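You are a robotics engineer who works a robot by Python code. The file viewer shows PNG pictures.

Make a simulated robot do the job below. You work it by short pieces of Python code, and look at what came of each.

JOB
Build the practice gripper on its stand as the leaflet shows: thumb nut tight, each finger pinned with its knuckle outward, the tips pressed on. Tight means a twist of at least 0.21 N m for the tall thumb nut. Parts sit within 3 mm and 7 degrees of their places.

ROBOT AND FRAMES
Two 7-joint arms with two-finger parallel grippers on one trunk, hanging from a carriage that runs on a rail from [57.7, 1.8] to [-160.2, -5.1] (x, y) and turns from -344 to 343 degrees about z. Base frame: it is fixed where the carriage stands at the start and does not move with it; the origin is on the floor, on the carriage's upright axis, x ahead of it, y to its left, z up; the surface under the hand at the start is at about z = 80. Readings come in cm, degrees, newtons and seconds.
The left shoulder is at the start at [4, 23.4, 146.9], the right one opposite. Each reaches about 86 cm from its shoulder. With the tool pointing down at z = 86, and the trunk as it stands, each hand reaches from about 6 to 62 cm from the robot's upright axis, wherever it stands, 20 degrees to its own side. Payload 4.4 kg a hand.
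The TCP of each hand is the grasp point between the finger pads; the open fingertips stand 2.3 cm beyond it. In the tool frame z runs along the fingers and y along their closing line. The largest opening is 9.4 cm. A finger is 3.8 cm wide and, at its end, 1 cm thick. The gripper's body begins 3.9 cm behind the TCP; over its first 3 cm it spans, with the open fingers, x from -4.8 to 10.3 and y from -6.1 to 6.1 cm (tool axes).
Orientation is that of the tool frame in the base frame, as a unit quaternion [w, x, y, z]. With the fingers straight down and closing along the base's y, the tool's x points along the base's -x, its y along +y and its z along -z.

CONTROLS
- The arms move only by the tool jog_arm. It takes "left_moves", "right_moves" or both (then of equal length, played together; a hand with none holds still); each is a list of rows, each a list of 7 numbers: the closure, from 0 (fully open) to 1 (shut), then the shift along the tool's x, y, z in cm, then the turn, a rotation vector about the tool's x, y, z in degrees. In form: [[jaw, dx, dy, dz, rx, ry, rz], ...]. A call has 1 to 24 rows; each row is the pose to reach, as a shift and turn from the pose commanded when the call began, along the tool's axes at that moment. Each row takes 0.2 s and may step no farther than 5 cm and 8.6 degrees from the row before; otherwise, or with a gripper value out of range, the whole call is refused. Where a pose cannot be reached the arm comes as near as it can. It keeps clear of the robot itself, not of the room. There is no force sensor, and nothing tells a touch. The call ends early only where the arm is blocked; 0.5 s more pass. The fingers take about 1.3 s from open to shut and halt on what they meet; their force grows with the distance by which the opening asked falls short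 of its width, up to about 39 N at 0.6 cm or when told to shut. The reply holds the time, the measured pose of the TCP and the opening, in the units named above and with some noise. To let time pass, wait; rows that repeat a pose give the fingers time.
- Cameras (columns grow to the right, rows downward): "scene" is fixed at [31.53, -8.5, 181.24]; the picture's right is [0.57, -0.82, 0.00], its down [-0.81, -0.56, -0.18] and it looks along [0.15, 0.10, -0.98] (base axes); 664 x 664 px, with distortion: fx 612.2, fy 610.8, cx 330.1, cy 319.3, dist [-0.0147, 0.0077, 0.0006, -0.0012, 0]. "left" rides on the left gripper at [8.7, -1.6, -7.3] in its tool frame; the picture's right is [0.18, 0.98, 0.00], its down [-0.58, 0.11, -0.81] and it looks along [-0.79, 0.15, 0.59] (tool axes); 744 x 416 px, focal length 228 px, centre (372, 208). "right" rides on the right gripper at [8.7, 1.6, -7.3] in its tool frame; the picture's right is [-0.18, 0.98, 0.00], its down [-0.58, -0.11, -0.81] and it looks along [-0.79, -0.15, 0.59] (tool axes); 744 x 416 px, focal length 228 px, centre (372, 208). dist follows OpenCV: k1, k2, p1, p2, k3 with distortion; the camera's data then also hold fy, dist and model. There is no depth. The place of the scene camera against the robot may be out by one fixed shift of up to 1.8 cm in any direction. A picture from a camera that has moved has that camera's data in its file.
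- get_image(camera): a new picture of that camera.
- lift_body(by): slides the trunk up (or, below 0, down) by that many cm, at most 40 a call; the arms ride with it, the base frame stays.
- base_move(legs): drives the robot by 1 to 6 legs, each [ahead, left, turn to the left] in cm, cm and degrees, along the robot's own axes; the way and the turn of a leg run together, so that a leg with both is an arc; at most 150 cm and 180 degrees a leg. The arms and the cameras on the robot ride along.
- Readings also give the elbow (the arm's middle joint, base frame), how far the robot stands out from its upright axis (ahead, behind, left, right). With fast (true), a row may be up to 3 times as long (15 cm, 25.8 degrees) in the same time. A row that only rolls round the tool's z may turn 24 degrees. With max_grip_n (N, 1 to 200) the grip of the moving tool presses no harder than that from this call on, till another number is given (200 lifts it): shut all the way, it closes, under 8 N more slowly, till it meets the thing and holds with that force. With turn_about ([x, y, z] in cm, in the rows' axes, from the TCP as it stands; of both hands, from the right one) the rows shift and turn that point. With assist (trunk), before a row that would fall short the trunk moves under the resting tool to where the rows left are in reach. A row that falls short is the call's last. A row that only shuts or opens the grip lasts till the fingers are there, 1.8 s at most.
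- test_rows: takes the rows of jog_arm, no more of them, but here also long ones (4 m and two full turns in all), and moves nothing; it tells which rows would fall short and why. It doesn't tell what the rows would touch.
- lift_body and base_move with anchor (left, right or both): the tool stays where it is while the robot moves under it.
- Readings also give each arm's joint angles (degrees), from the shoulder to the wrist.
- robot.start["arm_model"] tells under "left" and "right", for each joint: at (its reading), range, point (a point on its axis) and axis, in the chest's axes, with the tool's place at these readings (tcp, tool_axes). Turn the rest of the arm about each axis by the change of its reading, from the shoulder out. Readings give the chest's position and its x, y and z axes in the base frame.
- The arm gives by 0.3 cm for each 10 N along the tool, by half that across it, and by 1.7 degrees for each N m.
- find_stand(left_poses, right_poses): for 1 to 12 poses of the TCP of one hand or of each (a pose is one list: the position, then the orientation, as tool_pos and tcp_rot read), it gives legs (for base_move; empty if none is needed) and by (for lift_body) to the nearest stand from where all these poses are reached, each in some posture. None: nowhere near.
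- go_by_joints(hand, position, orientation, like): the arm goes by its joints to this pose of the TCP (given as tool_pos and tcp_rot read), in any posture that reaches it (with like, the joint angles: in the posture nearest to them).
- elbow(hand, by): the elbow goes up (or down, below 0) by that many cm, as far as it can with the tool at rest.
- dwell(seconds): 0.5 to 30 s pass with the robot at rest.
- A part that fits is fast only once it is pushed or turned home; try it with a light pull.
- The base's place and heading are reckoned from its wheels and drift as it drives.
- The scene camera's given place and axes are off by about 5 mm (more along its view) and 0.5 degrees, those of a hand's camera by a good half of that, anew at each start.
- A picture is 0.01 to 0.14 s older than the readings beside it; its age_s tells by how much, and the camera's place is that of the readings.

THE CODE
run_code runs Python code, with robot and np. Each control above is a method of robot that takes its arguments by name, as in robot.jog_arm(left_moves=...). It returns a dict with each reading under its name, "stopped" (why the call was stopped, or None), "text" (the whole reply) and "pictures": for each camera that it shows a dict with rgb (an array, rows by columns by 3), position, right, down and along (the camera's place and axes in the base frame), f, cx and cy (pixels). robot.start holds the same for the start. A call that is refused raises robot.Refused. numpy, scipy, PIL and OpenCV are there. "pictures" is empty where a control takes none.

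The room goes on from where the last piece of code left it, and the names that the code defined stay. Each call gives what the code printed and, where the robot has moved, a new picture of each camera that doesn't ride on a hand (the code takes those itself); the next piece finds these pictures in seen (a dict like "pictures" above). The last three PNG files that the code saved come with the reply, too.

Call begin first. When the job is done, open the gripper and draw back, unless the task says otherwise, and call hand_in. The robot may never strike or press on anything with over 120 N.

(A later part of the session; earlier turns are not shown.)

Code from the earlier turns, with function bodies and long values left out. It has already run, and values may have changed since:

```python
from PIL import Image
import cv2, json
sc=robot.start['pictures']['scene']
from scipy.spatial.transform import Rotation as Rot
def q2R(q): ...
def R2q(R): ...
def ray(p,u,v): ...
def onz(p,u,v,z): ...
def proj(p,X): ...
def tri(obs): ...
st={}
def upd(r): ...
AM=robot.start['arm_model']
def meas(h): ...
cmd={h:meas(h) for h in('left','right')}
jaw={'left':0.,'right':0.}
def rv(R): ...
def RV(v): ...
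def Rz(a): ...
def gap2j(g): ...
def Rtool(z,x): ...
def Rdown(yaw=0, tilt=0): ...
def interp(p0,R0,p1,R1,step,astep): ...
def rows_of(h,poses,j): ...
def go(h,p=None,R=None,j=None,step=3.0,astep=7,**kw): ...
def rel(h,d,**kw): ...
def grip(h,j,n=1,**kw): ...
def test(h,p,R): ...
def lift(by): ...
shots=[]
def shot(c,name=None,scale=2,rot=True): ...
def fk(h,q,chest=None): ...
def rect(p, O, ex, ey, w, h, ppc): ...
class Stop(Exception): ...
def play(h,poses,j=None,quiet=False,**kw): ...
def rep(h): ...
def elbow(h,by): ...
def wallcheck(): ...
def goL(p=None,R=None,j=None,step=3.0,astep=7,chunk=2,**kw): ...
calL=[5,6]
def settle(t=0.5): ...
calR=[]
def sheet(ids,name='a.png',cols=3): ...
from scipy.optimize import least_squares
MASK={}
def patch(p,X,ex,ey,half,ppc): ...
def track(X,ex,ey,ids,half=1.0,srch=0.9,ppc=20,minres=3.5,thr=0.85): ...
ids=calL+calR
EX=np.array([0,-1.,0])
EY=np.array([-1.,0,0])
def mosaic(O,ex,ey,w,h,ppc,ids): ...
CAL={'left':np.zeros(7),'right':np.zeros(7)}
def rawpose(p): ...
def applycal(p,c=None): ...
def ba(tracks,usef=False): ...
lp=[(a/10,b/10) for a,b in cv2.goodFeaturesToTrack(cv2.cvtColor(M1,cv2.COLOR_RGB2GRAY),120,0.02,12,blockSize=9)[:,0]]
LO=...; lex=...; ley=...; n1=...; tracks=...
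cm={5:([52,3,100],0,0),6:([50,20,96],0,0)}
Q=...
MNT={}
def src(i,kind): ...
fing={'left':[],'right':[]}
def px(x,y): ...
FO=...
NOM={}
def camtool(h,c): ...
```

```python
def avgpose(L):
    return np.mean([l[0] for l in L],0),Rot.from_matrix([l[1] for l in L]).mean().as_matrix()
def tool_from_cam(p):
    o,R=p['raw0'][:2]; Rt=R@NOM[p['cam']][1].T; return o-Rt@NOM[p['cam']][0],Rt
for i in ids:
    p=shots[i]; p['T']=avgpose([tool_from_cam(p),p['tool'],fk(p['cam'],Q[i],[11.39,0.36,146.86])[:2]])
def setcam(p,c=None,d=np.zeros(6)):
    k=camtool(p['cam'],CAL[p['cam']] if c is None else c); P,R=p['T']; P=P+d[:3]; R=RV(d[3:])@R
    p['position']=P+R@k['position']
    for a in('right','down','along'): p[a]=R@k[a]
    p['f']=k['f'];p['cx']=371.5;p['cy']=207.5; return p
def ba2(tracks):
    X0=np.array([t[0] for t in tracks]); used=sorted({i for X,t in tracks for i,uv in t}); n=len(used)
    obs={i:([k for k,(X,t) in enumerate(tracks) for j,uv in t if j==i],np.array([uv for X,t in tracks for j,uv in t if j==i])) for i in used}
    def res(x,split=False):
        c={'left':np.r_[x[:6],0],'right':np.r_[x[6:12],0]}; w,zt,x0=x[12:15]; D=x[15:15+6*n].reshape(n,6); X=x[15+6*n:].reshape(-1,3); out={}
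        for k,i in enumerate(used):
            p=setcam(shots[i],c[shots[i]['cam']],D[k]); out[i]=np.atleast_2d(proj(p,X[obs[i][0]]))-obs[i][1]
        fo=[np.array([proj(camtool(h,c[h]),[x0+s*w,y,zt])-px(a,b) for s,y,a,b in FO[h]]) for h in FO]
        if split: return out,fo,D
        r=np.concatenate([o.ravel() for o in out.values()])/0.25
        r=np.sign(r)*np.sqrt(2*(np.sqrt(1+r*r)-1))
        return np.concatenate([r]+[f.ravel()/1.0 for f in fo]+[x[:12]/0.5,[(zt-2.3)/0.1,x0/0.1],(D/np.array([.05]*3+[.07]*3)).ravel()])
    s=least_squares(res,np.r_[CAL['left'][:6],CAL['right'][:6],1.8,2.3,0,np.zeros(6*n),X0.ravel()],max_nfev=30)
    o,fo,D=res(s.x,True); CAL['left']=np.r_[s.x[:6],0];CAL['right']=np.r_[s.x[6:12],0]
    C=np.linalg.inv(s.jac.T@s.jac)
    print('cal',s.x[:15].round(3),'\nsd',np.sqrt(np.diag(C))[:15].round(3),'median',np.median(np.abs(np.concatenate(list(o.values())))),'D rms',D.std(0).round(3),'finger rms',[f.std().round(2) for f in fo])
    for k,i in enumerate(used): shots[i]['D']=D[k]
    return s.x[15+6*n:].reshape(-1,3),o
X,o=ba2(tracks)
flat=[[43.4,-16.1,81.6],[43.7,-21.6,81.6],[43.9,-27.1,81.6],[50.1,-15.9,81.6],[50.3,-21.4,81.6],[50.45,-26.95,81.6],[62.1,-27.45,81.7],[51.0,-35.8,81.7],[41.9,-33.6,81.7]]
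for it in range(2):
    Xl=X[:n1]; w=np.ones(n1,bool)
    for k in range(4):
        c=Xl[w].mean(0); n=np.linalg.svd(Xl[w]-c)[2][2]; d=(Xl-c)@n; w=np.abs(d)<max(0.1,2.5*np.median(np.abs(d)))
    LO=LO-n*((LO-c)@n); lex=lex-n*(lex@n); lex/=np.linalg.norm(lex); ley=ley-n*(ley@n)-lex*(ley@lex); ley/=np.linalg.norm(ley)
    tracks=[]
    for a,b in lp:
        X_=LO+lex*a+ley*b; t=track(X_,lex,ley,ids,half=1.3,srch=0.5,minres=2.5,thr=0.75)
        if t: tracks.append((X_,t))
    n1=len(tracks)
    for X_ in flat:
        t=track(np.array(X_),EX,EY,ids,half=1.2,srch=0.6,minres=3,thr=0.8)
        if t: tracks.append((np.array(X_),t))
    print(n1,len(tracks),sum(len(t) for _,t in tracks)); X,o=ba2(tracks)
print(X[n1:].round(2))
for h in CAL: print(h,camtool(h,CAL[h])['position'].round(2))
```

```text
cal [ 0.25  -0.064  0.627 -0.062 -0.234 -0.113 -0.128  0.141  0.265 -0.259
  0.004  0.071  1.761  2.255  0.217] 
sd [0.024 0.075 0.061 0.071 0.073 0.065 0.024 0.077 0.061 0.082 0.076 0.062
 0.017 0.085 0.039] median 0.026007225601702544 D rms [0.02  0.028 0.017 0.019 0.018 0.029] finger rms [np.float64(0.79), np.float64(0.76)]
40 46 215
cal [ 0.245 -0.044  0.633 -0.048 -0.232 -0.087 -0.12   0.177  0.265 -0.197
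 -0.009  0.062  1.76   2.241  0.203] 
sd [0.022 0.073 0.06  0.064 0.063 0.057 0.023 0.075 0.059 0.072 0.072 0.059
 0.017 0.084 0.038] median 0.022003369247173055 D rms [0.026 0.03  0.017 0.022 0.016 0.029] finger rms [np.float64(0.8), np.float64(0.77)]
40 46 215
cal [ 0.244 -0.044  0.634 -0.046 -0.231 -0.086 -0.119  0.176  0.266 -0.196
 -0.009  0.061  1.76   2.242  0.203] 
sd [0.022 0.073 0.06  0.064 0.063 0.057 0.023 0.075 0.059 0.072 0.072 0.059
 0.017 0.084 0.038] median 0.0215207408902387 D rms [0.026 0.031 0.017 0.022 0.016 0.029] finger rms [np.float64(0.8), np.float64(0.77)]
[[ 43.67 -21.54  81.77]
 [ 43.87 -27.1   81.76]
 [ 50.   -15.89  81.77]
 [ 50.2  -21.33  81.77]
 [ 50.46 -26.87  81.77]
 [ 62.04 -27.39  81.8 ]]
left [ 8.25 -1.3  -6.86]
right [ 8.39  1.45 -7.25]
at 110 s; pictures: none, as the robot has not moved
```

```python
def meas(h):
    a=(np.array(st[h+'_tool_pos'],float), q2R(st[h+'_tcp_rot'])); b=fk(h,st[h+'_joint angles'])[:2]
    return avgpose([a,b])
def shot(c,name=None,scale=2):
    p=robot.get_image(camera=c)['pictures'][c]; p['cam']=c; shots.append(p); p['id']=len(shots)-1
    if c!='scene':
        p['tool']=(np.array(st[c+'_tool_pos'],float), q2R(st[c+'_tcp_rot'])); p['gap']=st[c+'_finger_gap']
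        o,R,f=rawpose(p); U,_,Vt=np.linalg.svd(R); p['raw0']=(o,U@Vt)
        p['T']=avgpose([tool_from_cam(p),p['tool'],fk(c,st[c+'_joint angles'])[:2]]); p['cmd']=cmd[c]; setcam(p)
        p['both']={h:meas(h) for h in cmd}
    if name:
        I=Image.fromarray(p['rgb']); I=I.resize((I.width*scale,I.height*scale),Image.LANCZOS); I.save(name+'.png')
    print('shot',p['id'],c); return p
def vcam(p,X,half,n=500,up=(0,0,1)):
    # virtual upright camera at the same place, looking at X, showing +-half cm
    o=np.array(p['position']); d=np.array(X,float)-o; D=np.linalg.norm(d); d/=D
    r=np.cross(d,up); r/=np.linalg.norm(r); dn=np.cross(d,r)
    v=dict(position=o,along=d,right=r,down=dn,f=n/2/half*D,cx=(n-1)/2,cy=(n-1)/2,cam='v',src=p)
    a,b=np.meshgrid(np.arange(n),np.arange(n)); P=o+d+((a.reshape(-1,1)-v['cx'])*r+(b.reshape(-1,1)-v['cy'])*dn)/v['f']
    uv=proj(p,P).reshape(n,n,2).astype(np.float32); v['rgb']=cv2.remap(p['rgb'],uv[...,0],uv[...,1],cv2.INTER_CUBIC); return v
def draw(v,curves,gamma=0.8,col=(0,255,0)):
    I=(255*(v['rgb']/255.)**gamma).astype(np.uint8).copy()
    for c in curves or []:
        c=np.atleast_2d(np.array(c,float)); uv=np.atleast_2d(proj(v,c))
        if len(uv)==1: cv2.drawMarker(I,tuple(int(round(a)) for a in uv[0]),(255,0,0),cv2.MARKER_CROSS,12,1)
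        else: cv2.polylines(I,[np.round(uv*16).astype(np.int32)],False,col,1,cv2.LINE_AA,4)
    return I
def views(idl,X,half,curves=None,n=500,cols=3,name='a.png',gamma=0.8,up=(0,0,1)):
    global VV; VV=[vcam(shots[i] if isinstance(i,(int,np.integer)) else i,X,half,n,up) for i in idl]
    cols=min(cols,len(VV)); W=np.zeros((n*((len(VV)+cols-1)//cols),n*cols,3),np.uint8)
    for k,v in enumerate(VV):
        I=draw(v,curves,gamma); cv2.putText(I,str(v['src']['id']),(4,18),0,0.6,(255,255,0),1); W[k//cols*n:(k//cols+1)*n,k%cols*n:(k%cols+1)*n]=I
    global VL; VL=(n,cols); Image.fromarray(W).save(name)
def pk(x,y):
    n,cols=VL; return (VV[int(y//n)*cols+int(x//n)],x%n,y%n)
def circ(c,r,z=None,n=48,a0=0,ax=None):
    t=np.radians(a0)+np.arange(n+1)*2*np.pi/n
    c=np.array([c[0],c[1],c[2] if z is None else z],float)
    if ax is None: u,w=np.array([1.,0,0]),np.array([0,1.,0])
    else:
        ax=np.array(ax,float)/np.linalg.norm(ax); u=np.cross(ax,[0,0,1.] if abs(ax[2])<.9 else [1.,0,0]); u/=np.linalg.norm(u); w=np.cross(ax,u)
    return c+r*(np.outer(np.cos(t),u)+np.outer(np.sin(t),w))
views([5,6,7,9,12,21],[56.3,0.3,87],5)
```

```text
at 110 s; pictures: a.png
```

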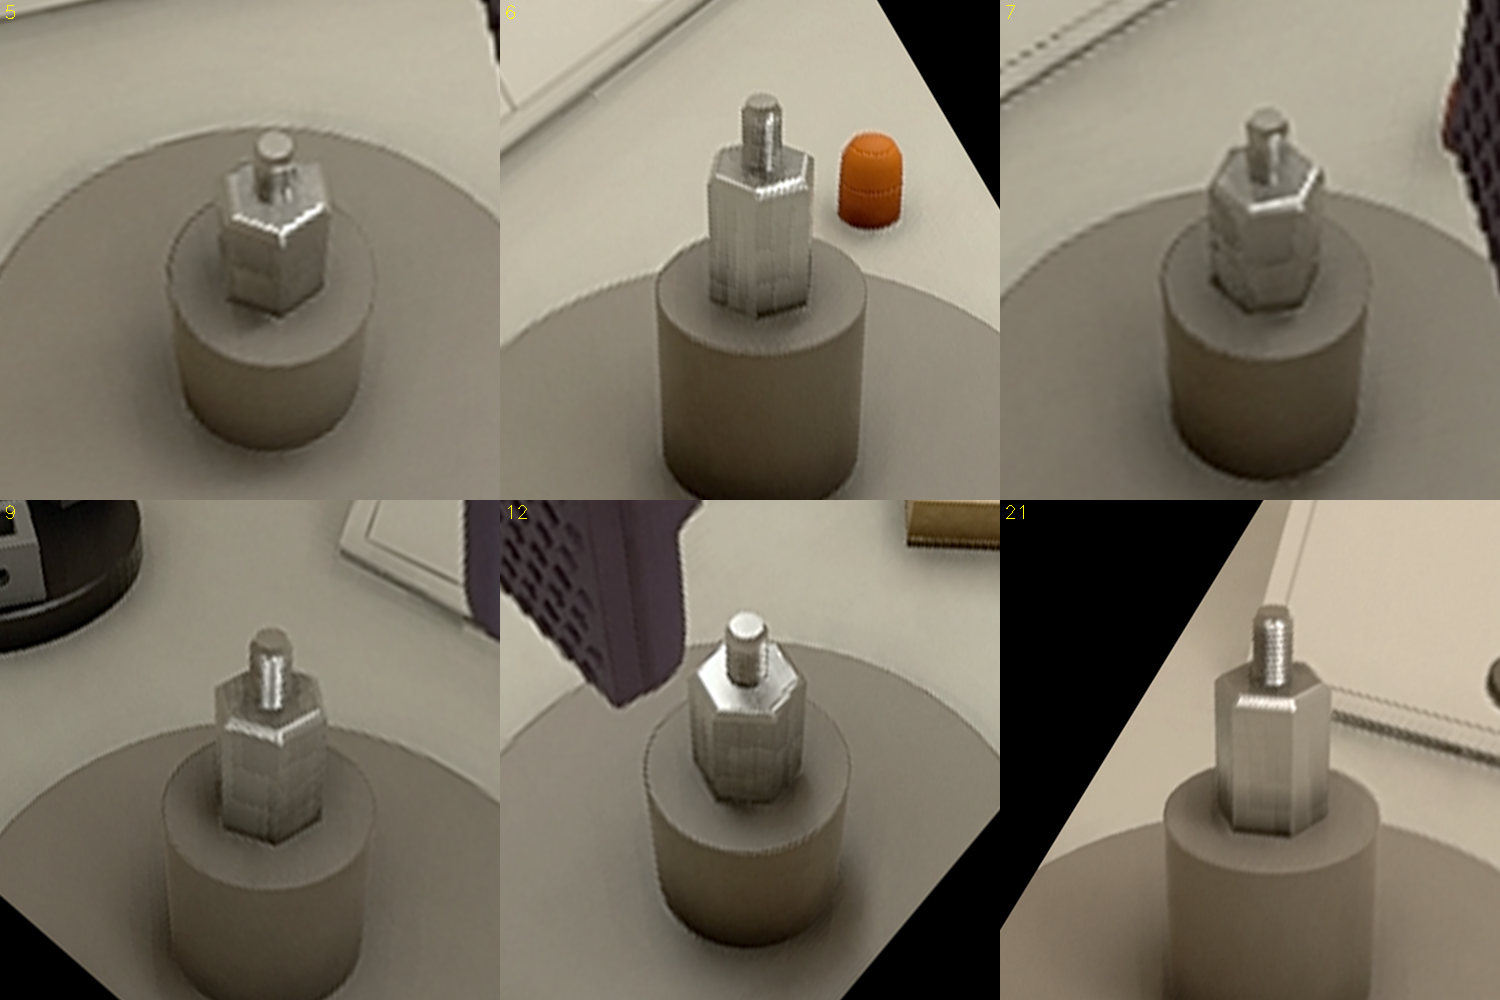

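```python
from scipy.ndimage import map_coordinates
def edges(p,c,rng,use_mask=True,minmag=4):
    uv=proj(p,c); t=np.gradient(uv,axis=0); t/=np.linalg.norm(t,axis=1)[:,None]+1e-9; nn=np.stack([-t[:,1],t[:,0]],1)
    s=np.arange(-rng-1,rng+1.01,0.25); P=uv[:,None]+s[None,:,None]*nn[:,None]
    if 'sm' not in p: p['sm']=cv2.GaussianBlur(np.sqrt(p['rgb'].astype(np.float32))*16,(0,0),0.6)
    pr=np.stack([np.mean([map_coordinates(p['sm'][...,k],[(P+o*t[:,None])[...,1],(P+o*t[:,None])[...,0]],order=1,mode='nearest') for o in(-.7,0,.7)],0) for k in range(3)],-1)
    g=np.linalg.norm(pr[:,4:]-pr[:,:-4],axis=-1); ss=s[2:-2]; g=cv2.GaussianBlur(g,(5,1),1.2)
    k=(g*np.exp(-.5*(ss/(1.5*rng))**2)).argmax(1); ok=(k>1)&(k<len(ss)-2); k=np.clip(k,1,len(ss)-2); I=np.arange(len(k))
    a,b,d=g[I,k-1],g[I,k],g[I,k+1]; off=ss[k]+0.25*np.clip(.5*(a-d)/(a-2*b+d-1e-9),-1,1)
    H,W=p['rgb'].shape[:2]; ok&=(b>minmag)&(uv[:,0]>2)&(uv[:,0]<W-3)&(uv[:,1]>2)&(uv[:,1]<H-3)
    mk=p.get('mask',MASK.get(p['cam']) if use_mask else None)
    if mk is not None: ok&=mk[np.clip(uv[:,1].astype(int),0,H-1),np.clip(uv[:,0].astype(int),0,W-1)]>0
    return uv+off[:,None]*nn,nn,ok
def efit(model,x0,idl,rngs=(3,2,1.5),prior=None,use_mask=True,quiet=False):
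    x=np.array(x0,float); ps=[shots[i] for i in idl]
    for rng in rngs:
        E=[[edges(p,c,rng,use_mask) for c in model(x,p)] for p in ps]; xr=x.copy()
        def res(y):
            r=[]
            for p,e in zip(ps,E):
                p['xref']=xr
                for c,(q,nn,ok) in zip(model(y,p),e): r.append(((proj(p,c)-q)*nn).sum(1)[ok])
            if prior is not None: r.append((y-np.array(x0))/np.array(prior)*0.3)
            return np.concatenate(r)
        s=least_squares(res,x,loss='cauchy',f_scale=0.35,diff_step=None); x=s.x
    if not quiet: print('fit',x.round(3),'n',len(s.fun),'med',np.median(np.abs(s.fun)).round(2))
    return x
def arc(c,r,z,p,side,span=160,n=24):
    # the half of a level circle that is nearer to (side=1) or farther from (-1) the camera
    o=p['position']; a=np.arctan2(o[1]-c[1],o[0]-c[0])+(0 if side>0 else np.pi); t=a+np.radians(np.linspace(-span/2,span/2,n))
    return np.stack([c[0]+r*np.cos(t),c[1]+r*np.sin(t),np.full(n,z)],1)
def seg(a,b,n=6,m=0.15): return np.array(a)+np.linspace(m,1-m,n)[:,None]*(np.array(b)-np.array(a))
def sil(a,b,r,p,n=6,m=0.12):
    a=np.array(a,float);b=np.array(b,float);ax=(b-a)/np.linalg.norm(b-a); v=p['position']-(a+b)/2; v-=ax*(v@ax); D=np.linalg.norm(v); v/=D; w=np.cross(ax,v)
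    cs=r/D; sn=np.sqrt(1-cs*cs)
    return [seg(a+r*(cs*v+s*sn*w),b+r*(cs*v+s*sn*w),n,m) for s in(1,-1)]
print(tri([pk(275,146),pk(762,102),pk(1267,120),pk(271,641),pk(746,628),pk(1273,611)]))
print(tri([pk(271,275),pk(761,293),pk(1265,280),pk(268,808),pk(747,770),pk(1272,816)]))
print('hex vertex top',tri([pk(282,237),pk(806,186),pk(1305,203),pk(223,722),pk(1234,706)]),'bottom',tri([pk(278,316),pk(808,305),pk(1304,302),pk(224,823),pk(1233,830)]))
```

```text
(array([56.42212681, -0.19424272, 90.0843245 ]), [0.068, 0.03, 0.003, 0.024, 0.022, 0.008])
(array([56.42340361, -0.18825304, 85.61205473]), [0.055, 0.04, 0.021, 0.013, 0.042, 0.024])
hex vertex top (array([55.36025365, -0.24191421, 88.62949071]), [0.115, 0.041, 0.089, 0.05, 0.123]) bottom (array([55.27189249, -0.23718411, 85.87170051]), [0.088, 0.091, 0.089, 0.058, 0.058])
at 110 s; pictures: none, as the robot has not moved
```

```python
def m_stand(x,p):
    c=x[:2]
    return [arc(c,x[2],x[3],p,1),arc(c,x[4],x[5],p,1,200,40),arc(c,x[2],x[5],p,1,140)]+sil([*c,x[5]],[*c,x[3]],x[2],p)+sil([*c,88.9],[*c,89.9],x[6],p,4)
xs=efit(m_stand,[56.42,-0.19,2.1,85.6,7.3,81,0.4],[5,6,7,8,9,10,11,12,19,21],rngs=(4,3,2,1.5))
C=xs[:2]
cv=[circ(C,xs[2],xs[3]),circ(C,xs[4],xs[5]),circ(C,xs[2],xs[5]),circ(C,1.17,xs[3],6,182.5),circ(C,1.17,88.5,6,182.5),circ(C,.4,90.0),circ(C,xs[4],79.8)]
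views([5,6,7,9,12,21],[56.3,0,85.5],7.5,cv)
views([5,6,7,9,10,19],[59.5,19.5,81.5],6,name='b.png',gamma=0.55)
views([5,6,8,10,13,15],[47.5,14,81.5],3.5,name='c.png')
```

```text
fit [56.404 -0.207  2.146 85.674  7.495 81.276  0.387] n 892 med 0.24
at 110 s; pictures: a.png, b.png, c.png
```

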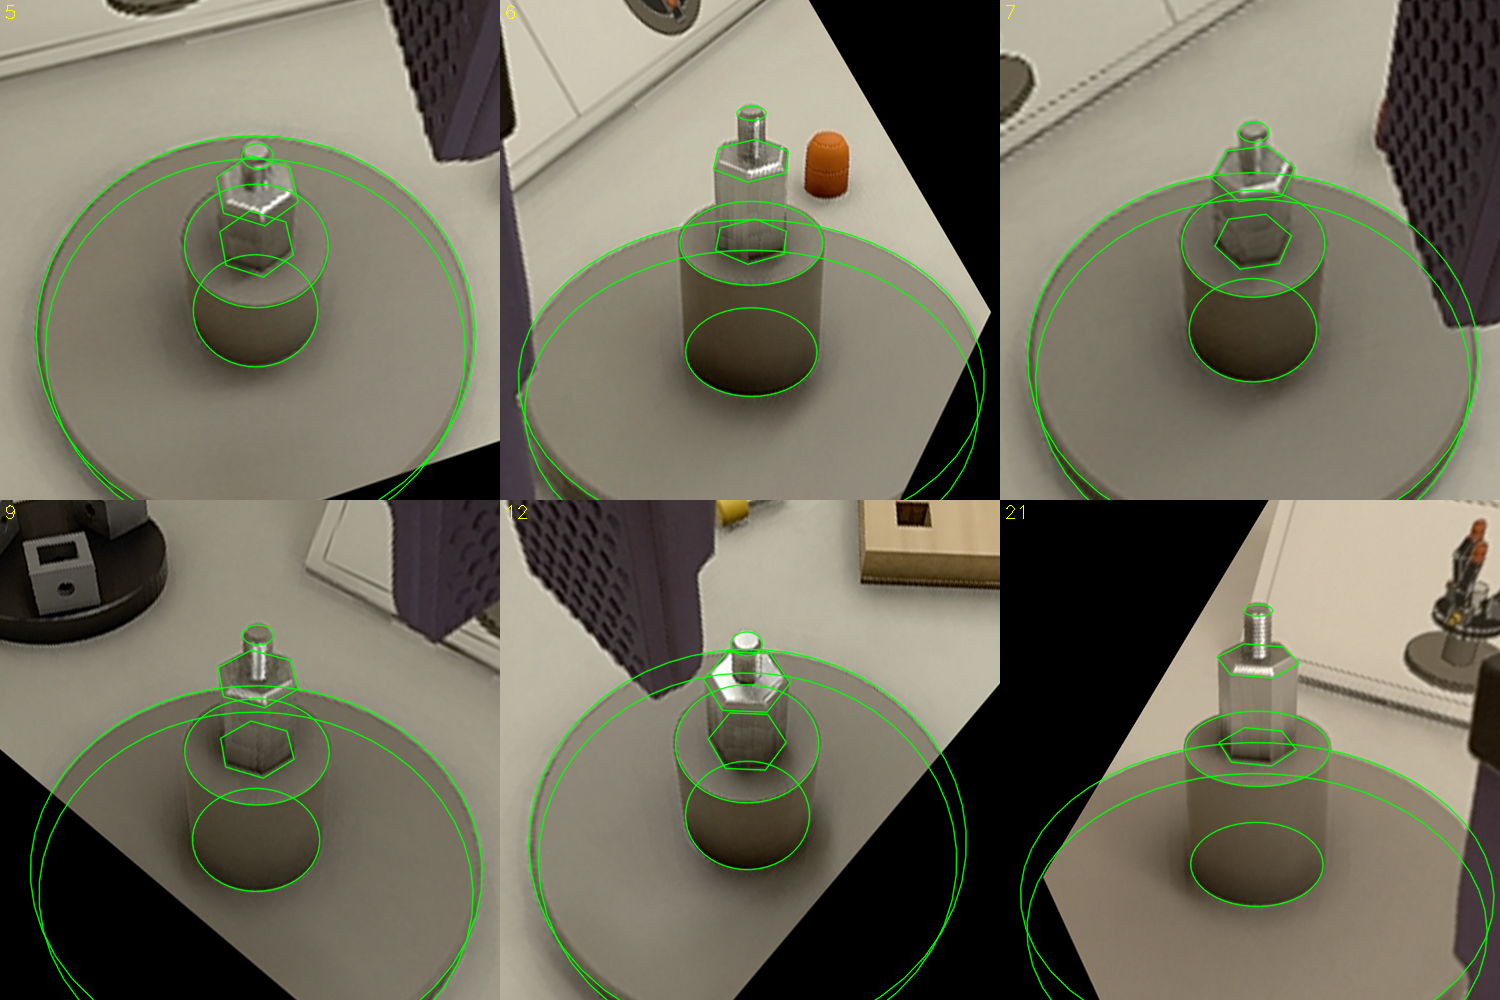

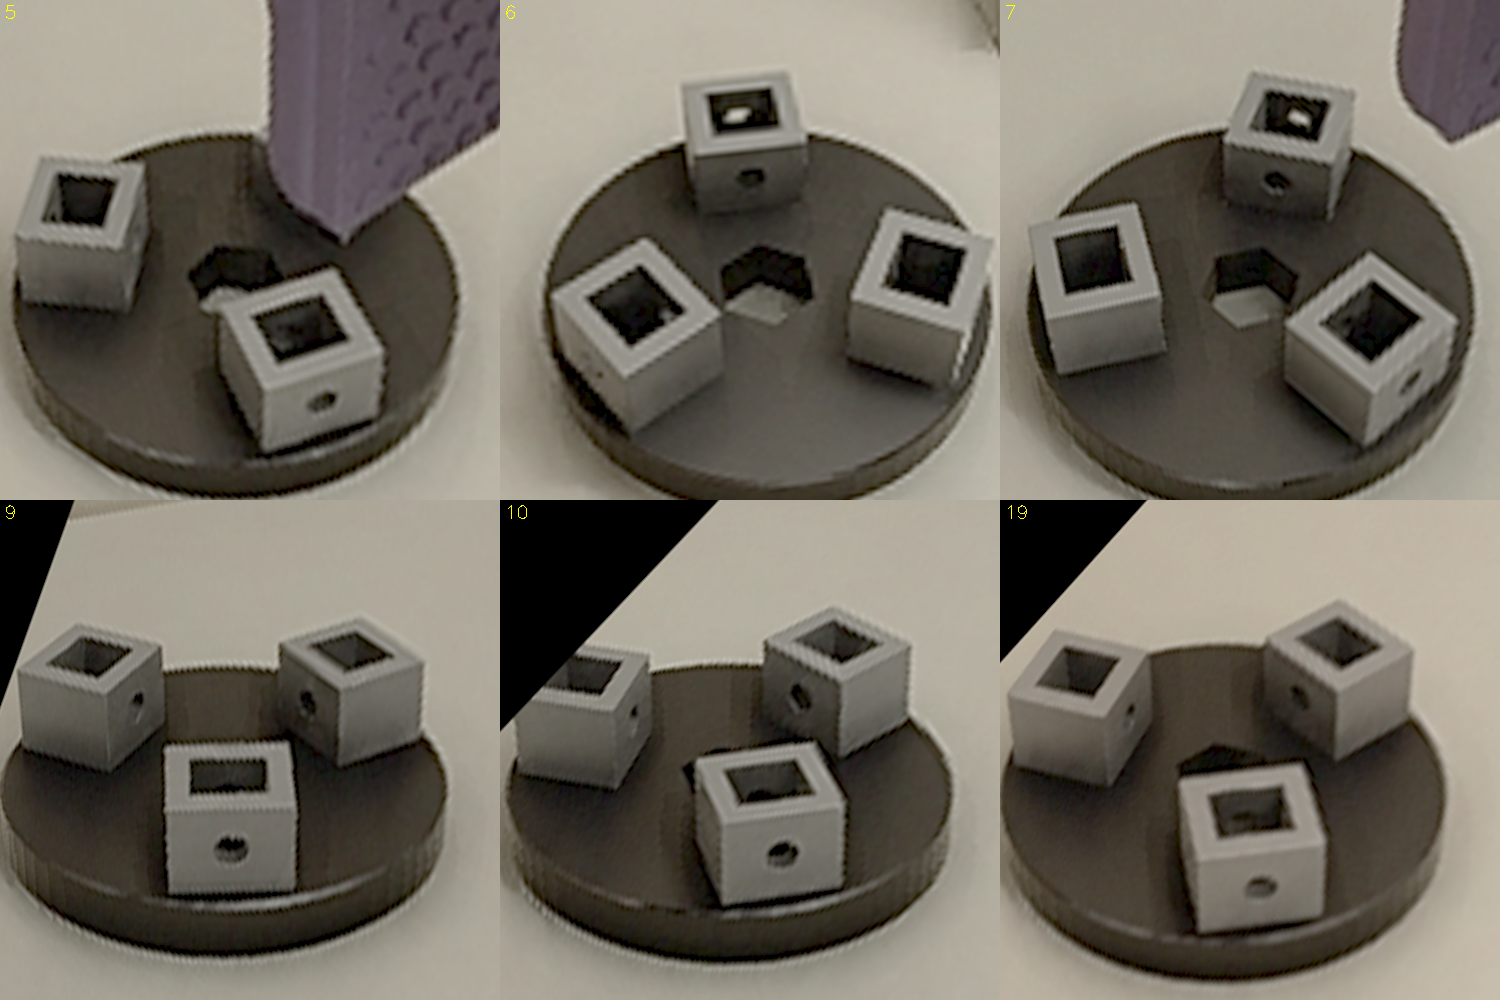

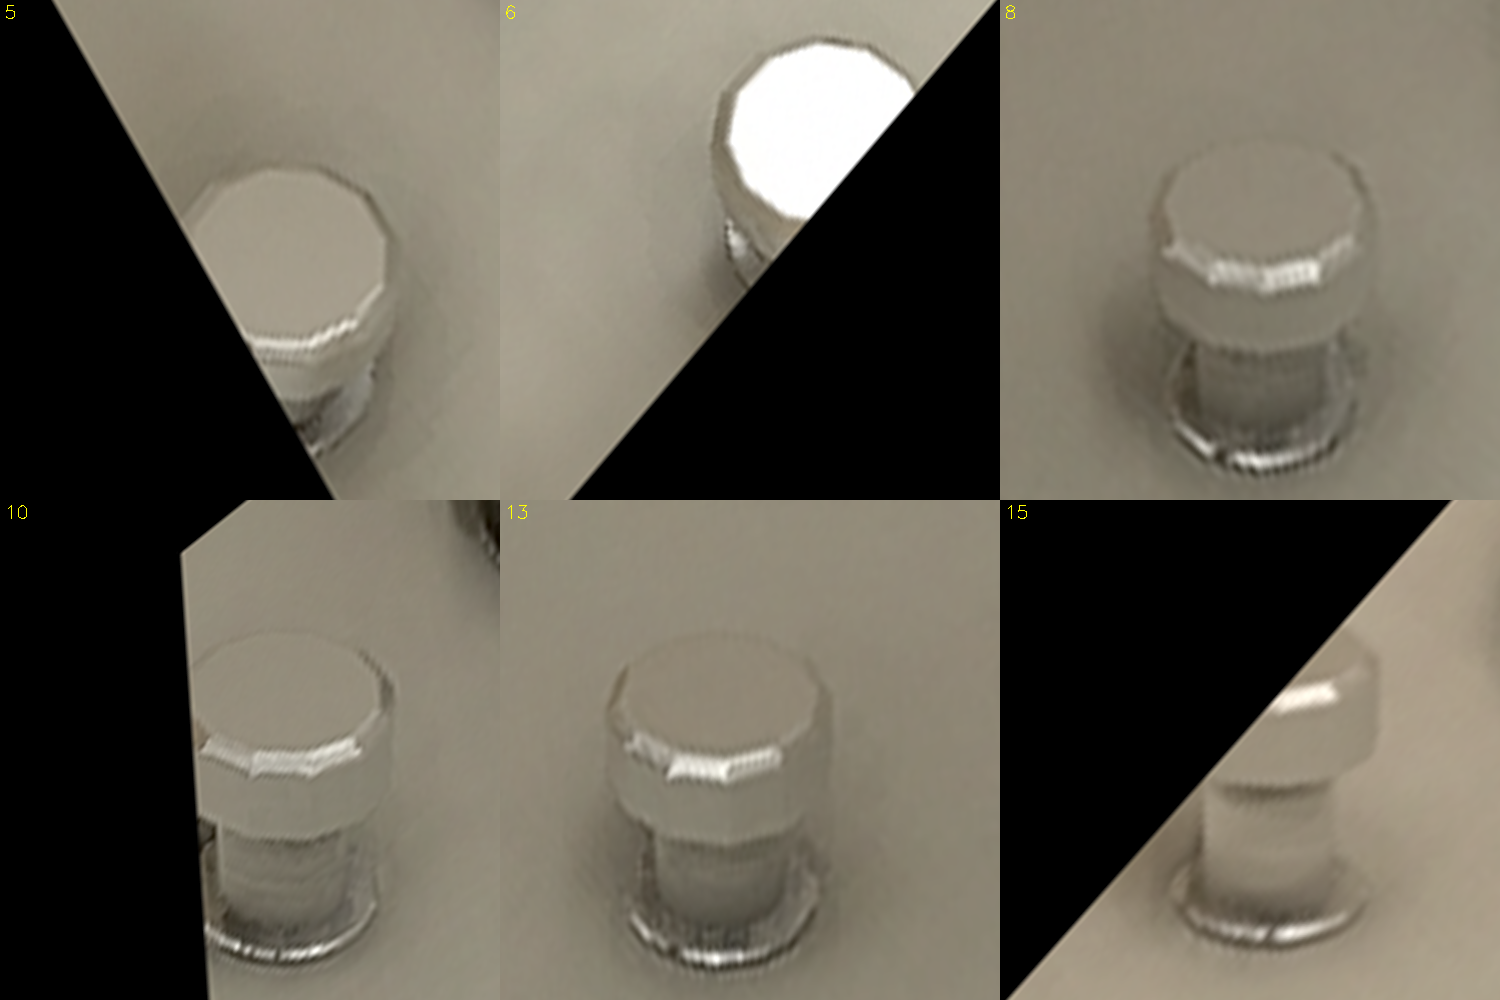

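```python
print('nut top',tri([pk(287,253),pk(826,131),pk(1260,202),pk(283,690),pk(720,695)]))
print('nut base',tri([pk(1261,392),pk(281,897),pk(722,895),pk(1268,890)]))
views([5,6,7,9,10,19],[59.5,19.5,81.5],6,name='b.png',gamma=0.55)
c1=tri([pk(240,373),pk(850,307),pk(1285,320),pk(164,745),pk(696,758),pk(1178,770)]) 
print('A inner-left?',tri([pk(218,297),pk(851,305),pk(1285,322),pk(164,745),pk(696,758),pk(1178,770)]))
print('A centre',tri([pk(301,327),pk(930,268),pk(1372,320),pk(228,775),pk(771,781),pk(1250,811)]))
print('B centre',tri([pk(82,198),pk(637,304),pk(1093,258),pk(91,657),pk(1080,673)]))
print('C centre',tri([pk(743,110),pk(1290,116),pk(351,650),pk(837,641),pk(1340,644)]))
print('A hole',tri([pk(321,400),pk(1411,380),pk(231,849),pk(782,854),pk(1261,887)]))
print('hex',tri([pk(766,284),pk(1253,288)]))
def sq(c,a,hu,hv,z):
    u=np.array([np.cos(np.radians(a)),np.sin(np.radians(a)),0]);v=np.array([-u[1],u[0],0]); c=np.array([c[0],c[1],z])
    return np.array([c+u*hu+v*hv,c-u*hu+v*hv,c-u*hu-v*hv,c+u*hu-v*hv,c+u*hu+v*hv])
def segs(P,n=5,m=0.2): return [seg(P[i],P[i+1],n,m) for i in range(len(P)-1)]
def U(a): return np.array([np.cos(np.radians(a)),np.sin(np.radians(a)),0])
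views([5,6,8,13],[46,30,80.5],4,name='a.png',cols=4,n=400)
```

```text
nut top (array([47.55387555, 12.7076922 , 83.64403876]), [0.098, 0.04, 0.05, 0.012, 0.045])
nut base (array([47.53081574, 12.69131299, 79.90778357]), [0.04, 0.065, 0.042, 0.058])
A inner-left? (array([56.59875234, 17.29124032, 83.61387091]), [0.176, 0.206, 0.063, 0.06, 0.088, 0.175])
A centre (array([57.45455256, 15.59183278, 83.61291615]), [0.083, 0.058, 0.019, 0.029, 0.057, 0.087])
B centre (array([56.30676862, 21.74513029, 83.54605731]), [0.113, 0.042, 0.01, 0.026, 0.088])
C centre (array([62.16319367, 19.74802746, 83.53942603]), [0.009, 0.025, 0.048, 0.012, 0.052])
A hole (array([57.1030344 , 14.51206169, 82.49672677]), [0.062, 0.049, 0.03, 0.031, 0.07])
hex (array([58.84160257, 19.07860837, 81.00790238]), [0.006, 0.006])
at 110 s; pictures: b.png, a.png
```

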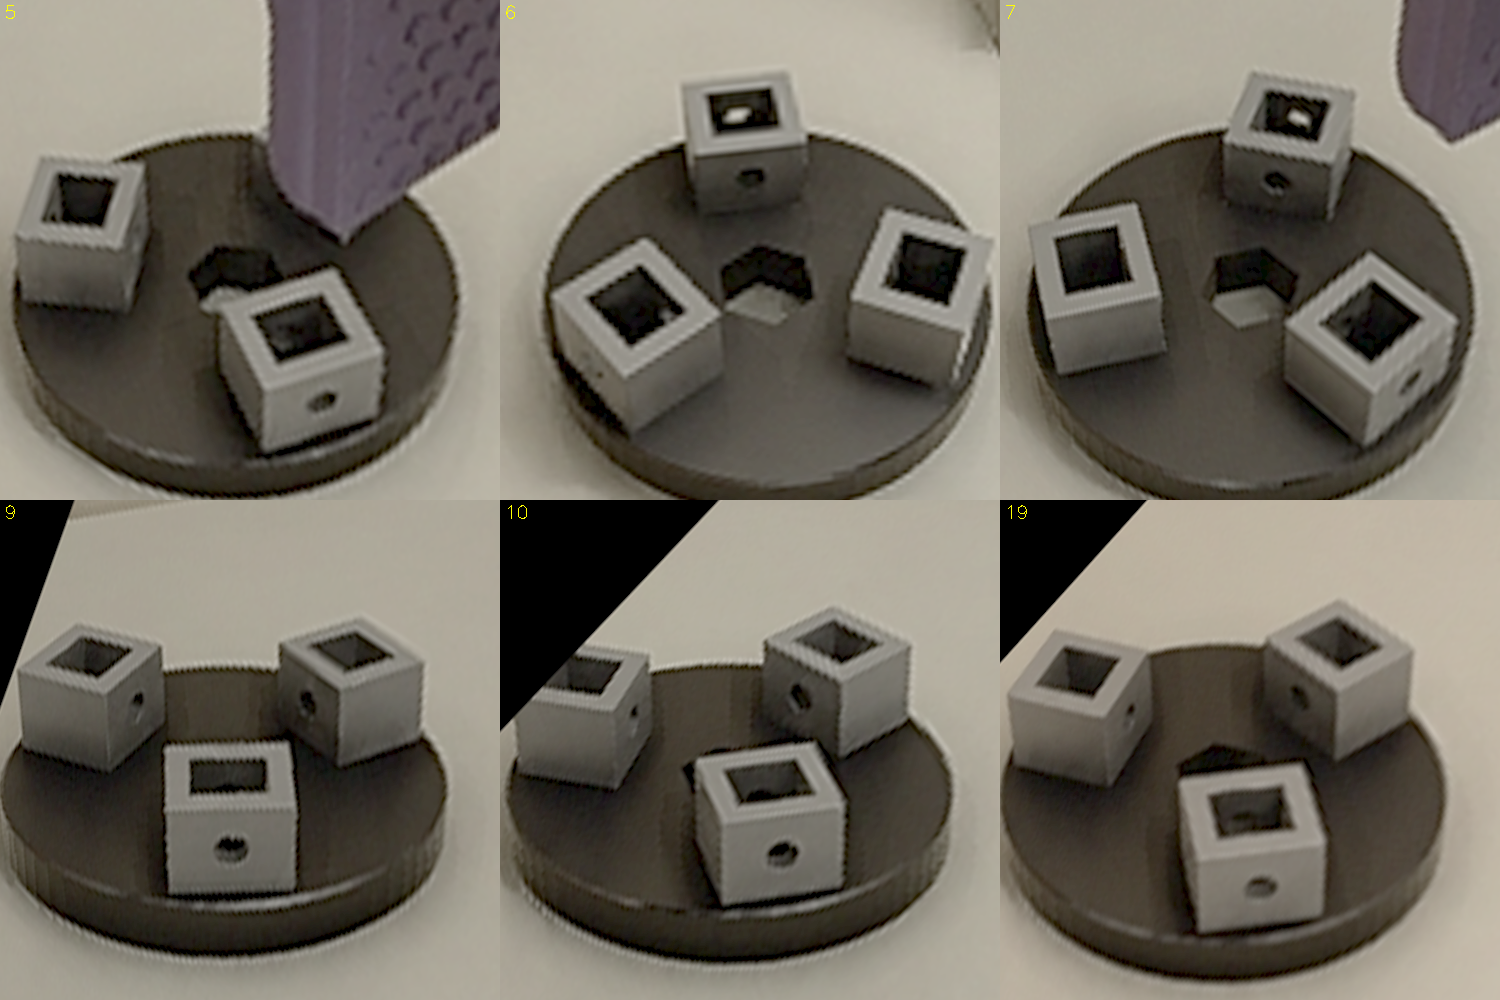

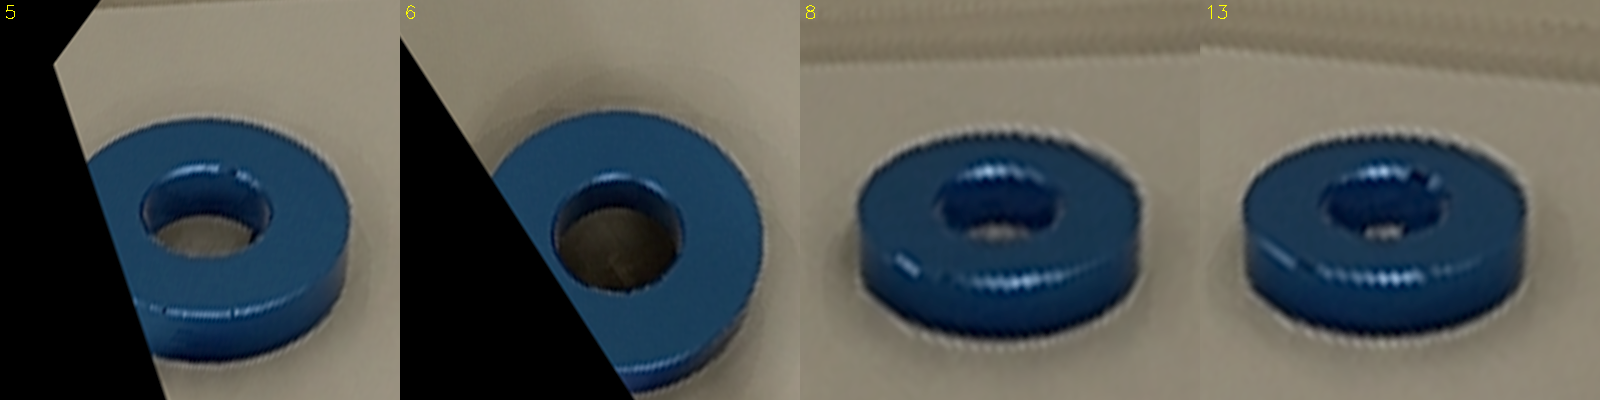

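```python
X,e=tri([pk(206,212),pk(619,232),pk(1000,205),pk(1386,205)]);print(X,e)
def m_ring(x,p): return [arc(x[:2],x[2],x[3],p,-1,170),arc(x[:2],x[2],x[4],p,1,140),arc(x[:2],x[5],x[3],p,1,120,12)]
xr=efit(m_ring,[X[0],X[1],2.8,X[2],79.8,1.25],[5,6,8,13])
views([5,6,8,13],[46,30,80.5],4,[circ(xr,xr[2],xr[3]),circ(xr,xr[2],xr[4]),circ(xr,xr[5],xr[3])],name='a.png',cols=4,n=400)
def m_palm(x,p):
    c=np.r_[x[:2],0]; out=[]
    for k in range(3):
        a=x[2]+120*k; s=c+U(a)*x[4]
        out+=segs(sq(s,a,x[5],x[6],x[3]))+segs(sq(s,a,x[7],x[8],x[3]))
    out+=[arc(c,x[9],x[10],p,1,120)]
    return out
xp=efit(m_palm,[58.64,19.03,11.5,83.56,3.6,.85,.85,1.4,1.4,5.2,79.85],[5,6,7,9,10,19,23,25],rngs=(2,1.5,1))
def palm_curves(x,zt=None):
    c=np.r_[x[:2],0]; z=x[3]; out=[]
    for k in range(3):
        a=x[2]+120*k; s=c+U(a)*xp[4]; out+=[sq(s,a,xp[5],xp[6],z),sq(s,a,xp[7],xp[8],z),circ(s+U(a)*xp[7]+[0,0,z-1.15],.35,ax=U(a))]
    return out+[circ(c,xp[9],z-2.5),circ(c,1.2,z-2.5,6,x[2])]
views([5,6,7,9,10,19],[59,19,81.5],6,palm_curves(xp),name='b.png',gamma=0.55)
```

```text
[46.00914996 28.96845221 81.02253154] [0.086, 0.021, 0.026, 0.053]
fit [45.97  28.913  2.78  81.058 79.787  1.204] n 205 med 0.21
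fit [58.658 19.072 11.132 83.517  3.586  0.718  0.819  1.247  1.341  5.295
 79.985] n 984 med 0.23
at 110 s; pictures: a.png, b.png
```

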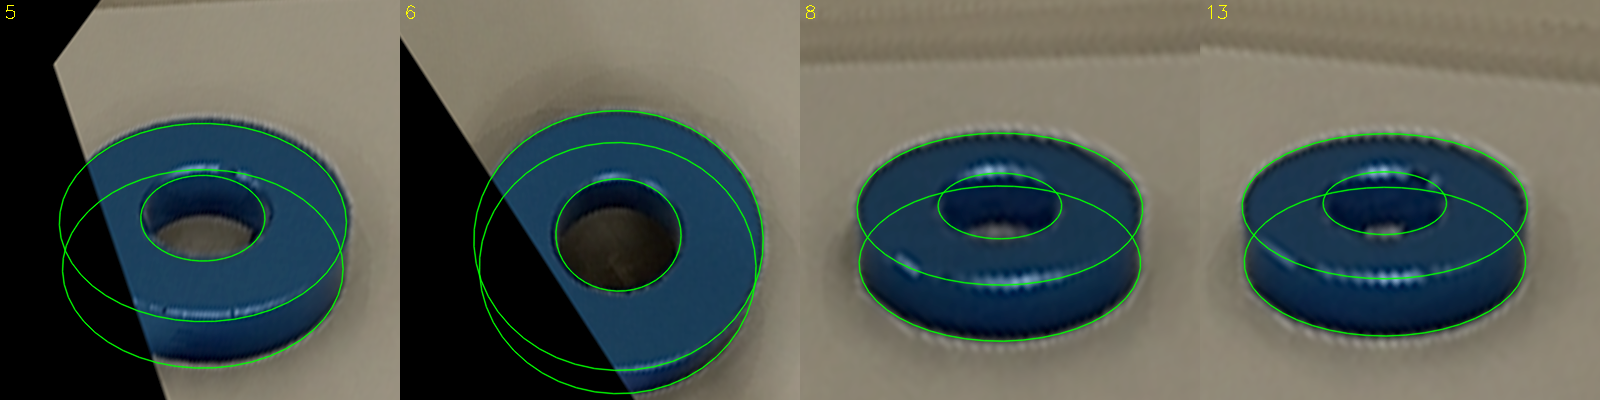

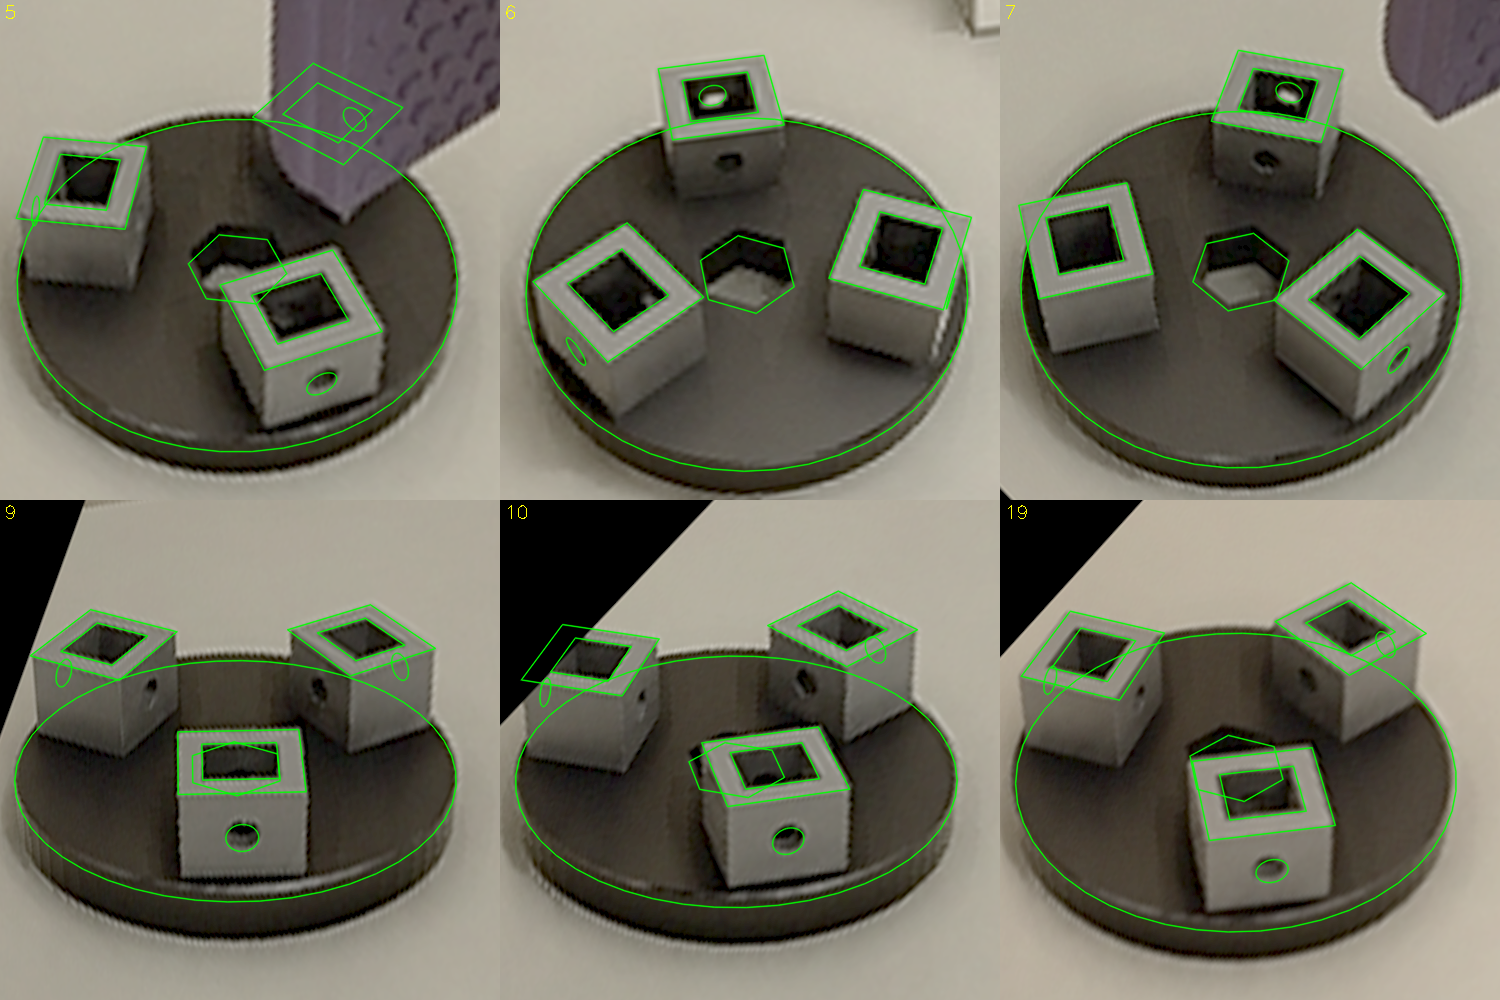

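```python
s=shot('scene')
def crop(p,u,v,h,k): return cv2.resize(p['rgb'][v-h:v+h,u-h:u+h],None,fx=k,fy=k,interpolation=cv2.INTER_CUBIC)
W=np.vstack([np.hstack([crop(p,u,v,20,8) for u,v in[(293,320),(357,401),(467,326)]]) for p in (sc,shots[4],s)])
Image.fromarray(W).save('a.png')
views([5,9,16,17,22,24],[61,-28.5,80.7],7,name='b.png',gamma=0.6)
```

```text
shot 33 scene
at 110 s; pictures: a.png, b.png
```

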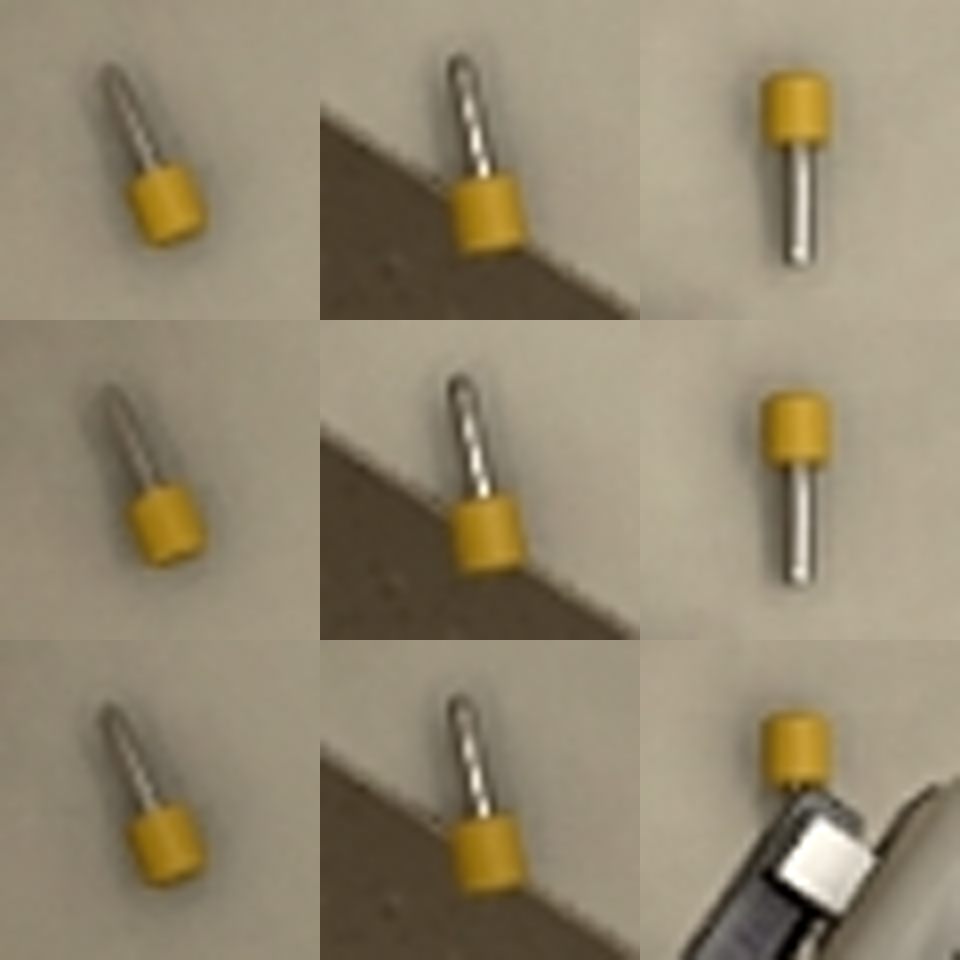

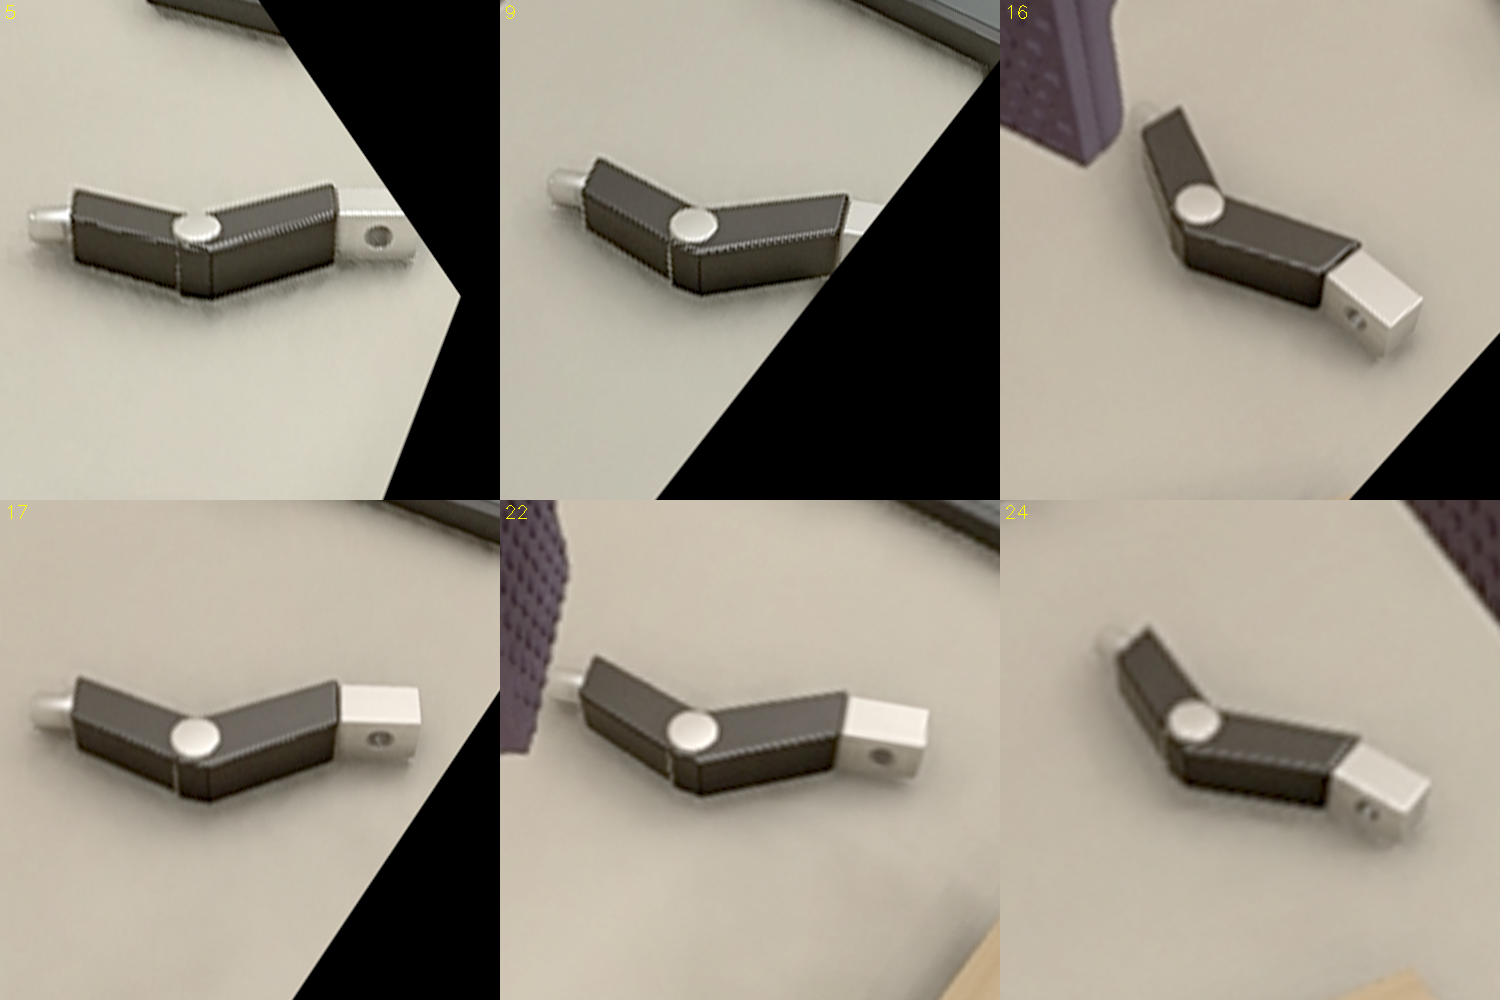

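```python
def ik(h,P,R,q0=None,elb=None,chest=None,w=0.05):
    q0=np.array(st[h+'_joint angles'] if q0 is None else q0,float); rg=np.array(AM[h]['range'])
    def res(q):
        p,Rr,pts=fk(h,q,chest); r=[p-P,rv(Rr@R.T)*0.3,(q-q0)*0.001]
        if elb is not None: r.append([w*(pts[3][elb[0]]-elb[1])])
        return np.concatenate(r)
    s=least_squares(res,np.clip(q0,rg[:,0]+2.1,rg[:,1]-2.1),bounds=(rg[:,0]+2,rg[:,1]-2))
    p,Rr,pts=fk(h,s.x,chest); return s.x.round(1),round(float(np.linalg.norm(p-P)+np.linalg.norm(rv(Rr@R.T))*.3),2),pts[3].round(1)
for z in(92,82.4):
    for ey in (18,24): print(ik('left',np.array([46,28.9,z]),Rdown(0,0),elb=(1,ey)))
go('right',[54,-20,98],Rdown(0,0))
p0=meas('right')[0]
for d in [[0.1,0,0]]*4+[[-0.1,0,0]]*4+[[0,0.1,0]]*3+[[0,-0.1,0]]*3+[[0,0,-.1]]*3+[[0,0,.1]]*3:
    rel('right',d,quiet=True); print((cmd['right'][0]-[54,-20,98]).round(2),(meas('right')[0]-p0).round(2),st['right_tool_pos'])
```

```text
(array([ -4.7, -10. ,  18.5, 100.6,  -8. , -92.9, -20.1]), 0.0, array([ 15.2,  18.1, 109.7]))
(array([ -7.1,  -0. ,   8.3, 100.6,   1. , -93.6,  -8.5]), 0.0, array([ 13.7,  24. , 109.3]))
(array([ -1.5, -10.4,  23. ,  80.8,  -9.2, -75.6, -21.5]), 0.0, array([ 17.2,  18.1, 109.7]))
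(array([ -4.4,  -0.1,   8.6,  80.8,   0.6, -76.5,  -9. ]), 0.0, array([ 15.5,  24.1, 109.3]))
right at [ 53.98 -20.14  97.71] err [-0.02 -0.14 -0.29] rerr [-0.1  0.  -0. ] gap 9.35 q [26.4, 36.0, -56.4, 98.0, 41.6, -85.0, 49.1] elb [ 31. -43. 119.] cz 146.84
[0.1 0.  0. ] [0.11 0.14 0.01] [54.1, -19.91, 97.76]
[0.2 0.  0. ] [0.27 0.02 0.1 ] [54.25, -20.05, 97.84]
[0.3 0.  0. ] [0.25 0.07 0.1 ] [54.23, -20.05, 97.84]
[0.4 0.  0. ] [0.42 0.1  0.16] [54.46, -19.92, 97.9]
[0.3 0.  0. ] [0.43 0.11 0.16] [54.46, -19.91, 97.9]
[0.2 0.  0. ] [0.28 0.14 0.21] [54.26, -19.87, 97.94]
[0.1 0.  0. ] [0.09 0.13 0.15] [54.12, -19.85, 97.92]
[0. 0. 0.] [0.01 0.01 0.16] [54.06, -20.08, 97.92]
[0.  0.1 0. ] [0.08 0.22 0.19] [54.08, -19.82, 97.96]
[0.  0.2 0. ] [0.09 0.23 0.21] [54.14, -19.82, 97.96]
[0.  0.3 0. ] [0.07 0.42 0.12] [54.07, -19.67, 97.88]
[0.  0.2 0. ] [0.12 0.33 0.17] [54.15, -19.68, 97.9]
[0.  0.1 0. ] [0.01 0.22 0.16] [54.03, -19.82, 97.92]
[0. 0. 0.] [0.05 0.11 0.15] [54.06, -20.0, 97.9]
[ 0.   0.  -0.1] [0.09 0.1  0.08] [54.07, -19.98, 97.85]
[ 0.   0.  -0.2] [ 0.11  0.05 -0.08] [54.14, -20.02, 97.65]
[ 0.   0.  -0.3] [ 0.06  0.03 -0.16] [54.05, -19.99, 97.64]
[ 0.   0.  -0.2] [ 0.08  0.05 -0.05] [54.12, -20.04, 97.69]
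[ 0.   0.  -0.1] [0.14 0.04 0.08] [54.18, -19.98, 97.85]
[0. 0. 0.] [0.18 0.06 0.2 ] [54.32, -20.04, 98.0]
at 121 s; pictures: scene
```

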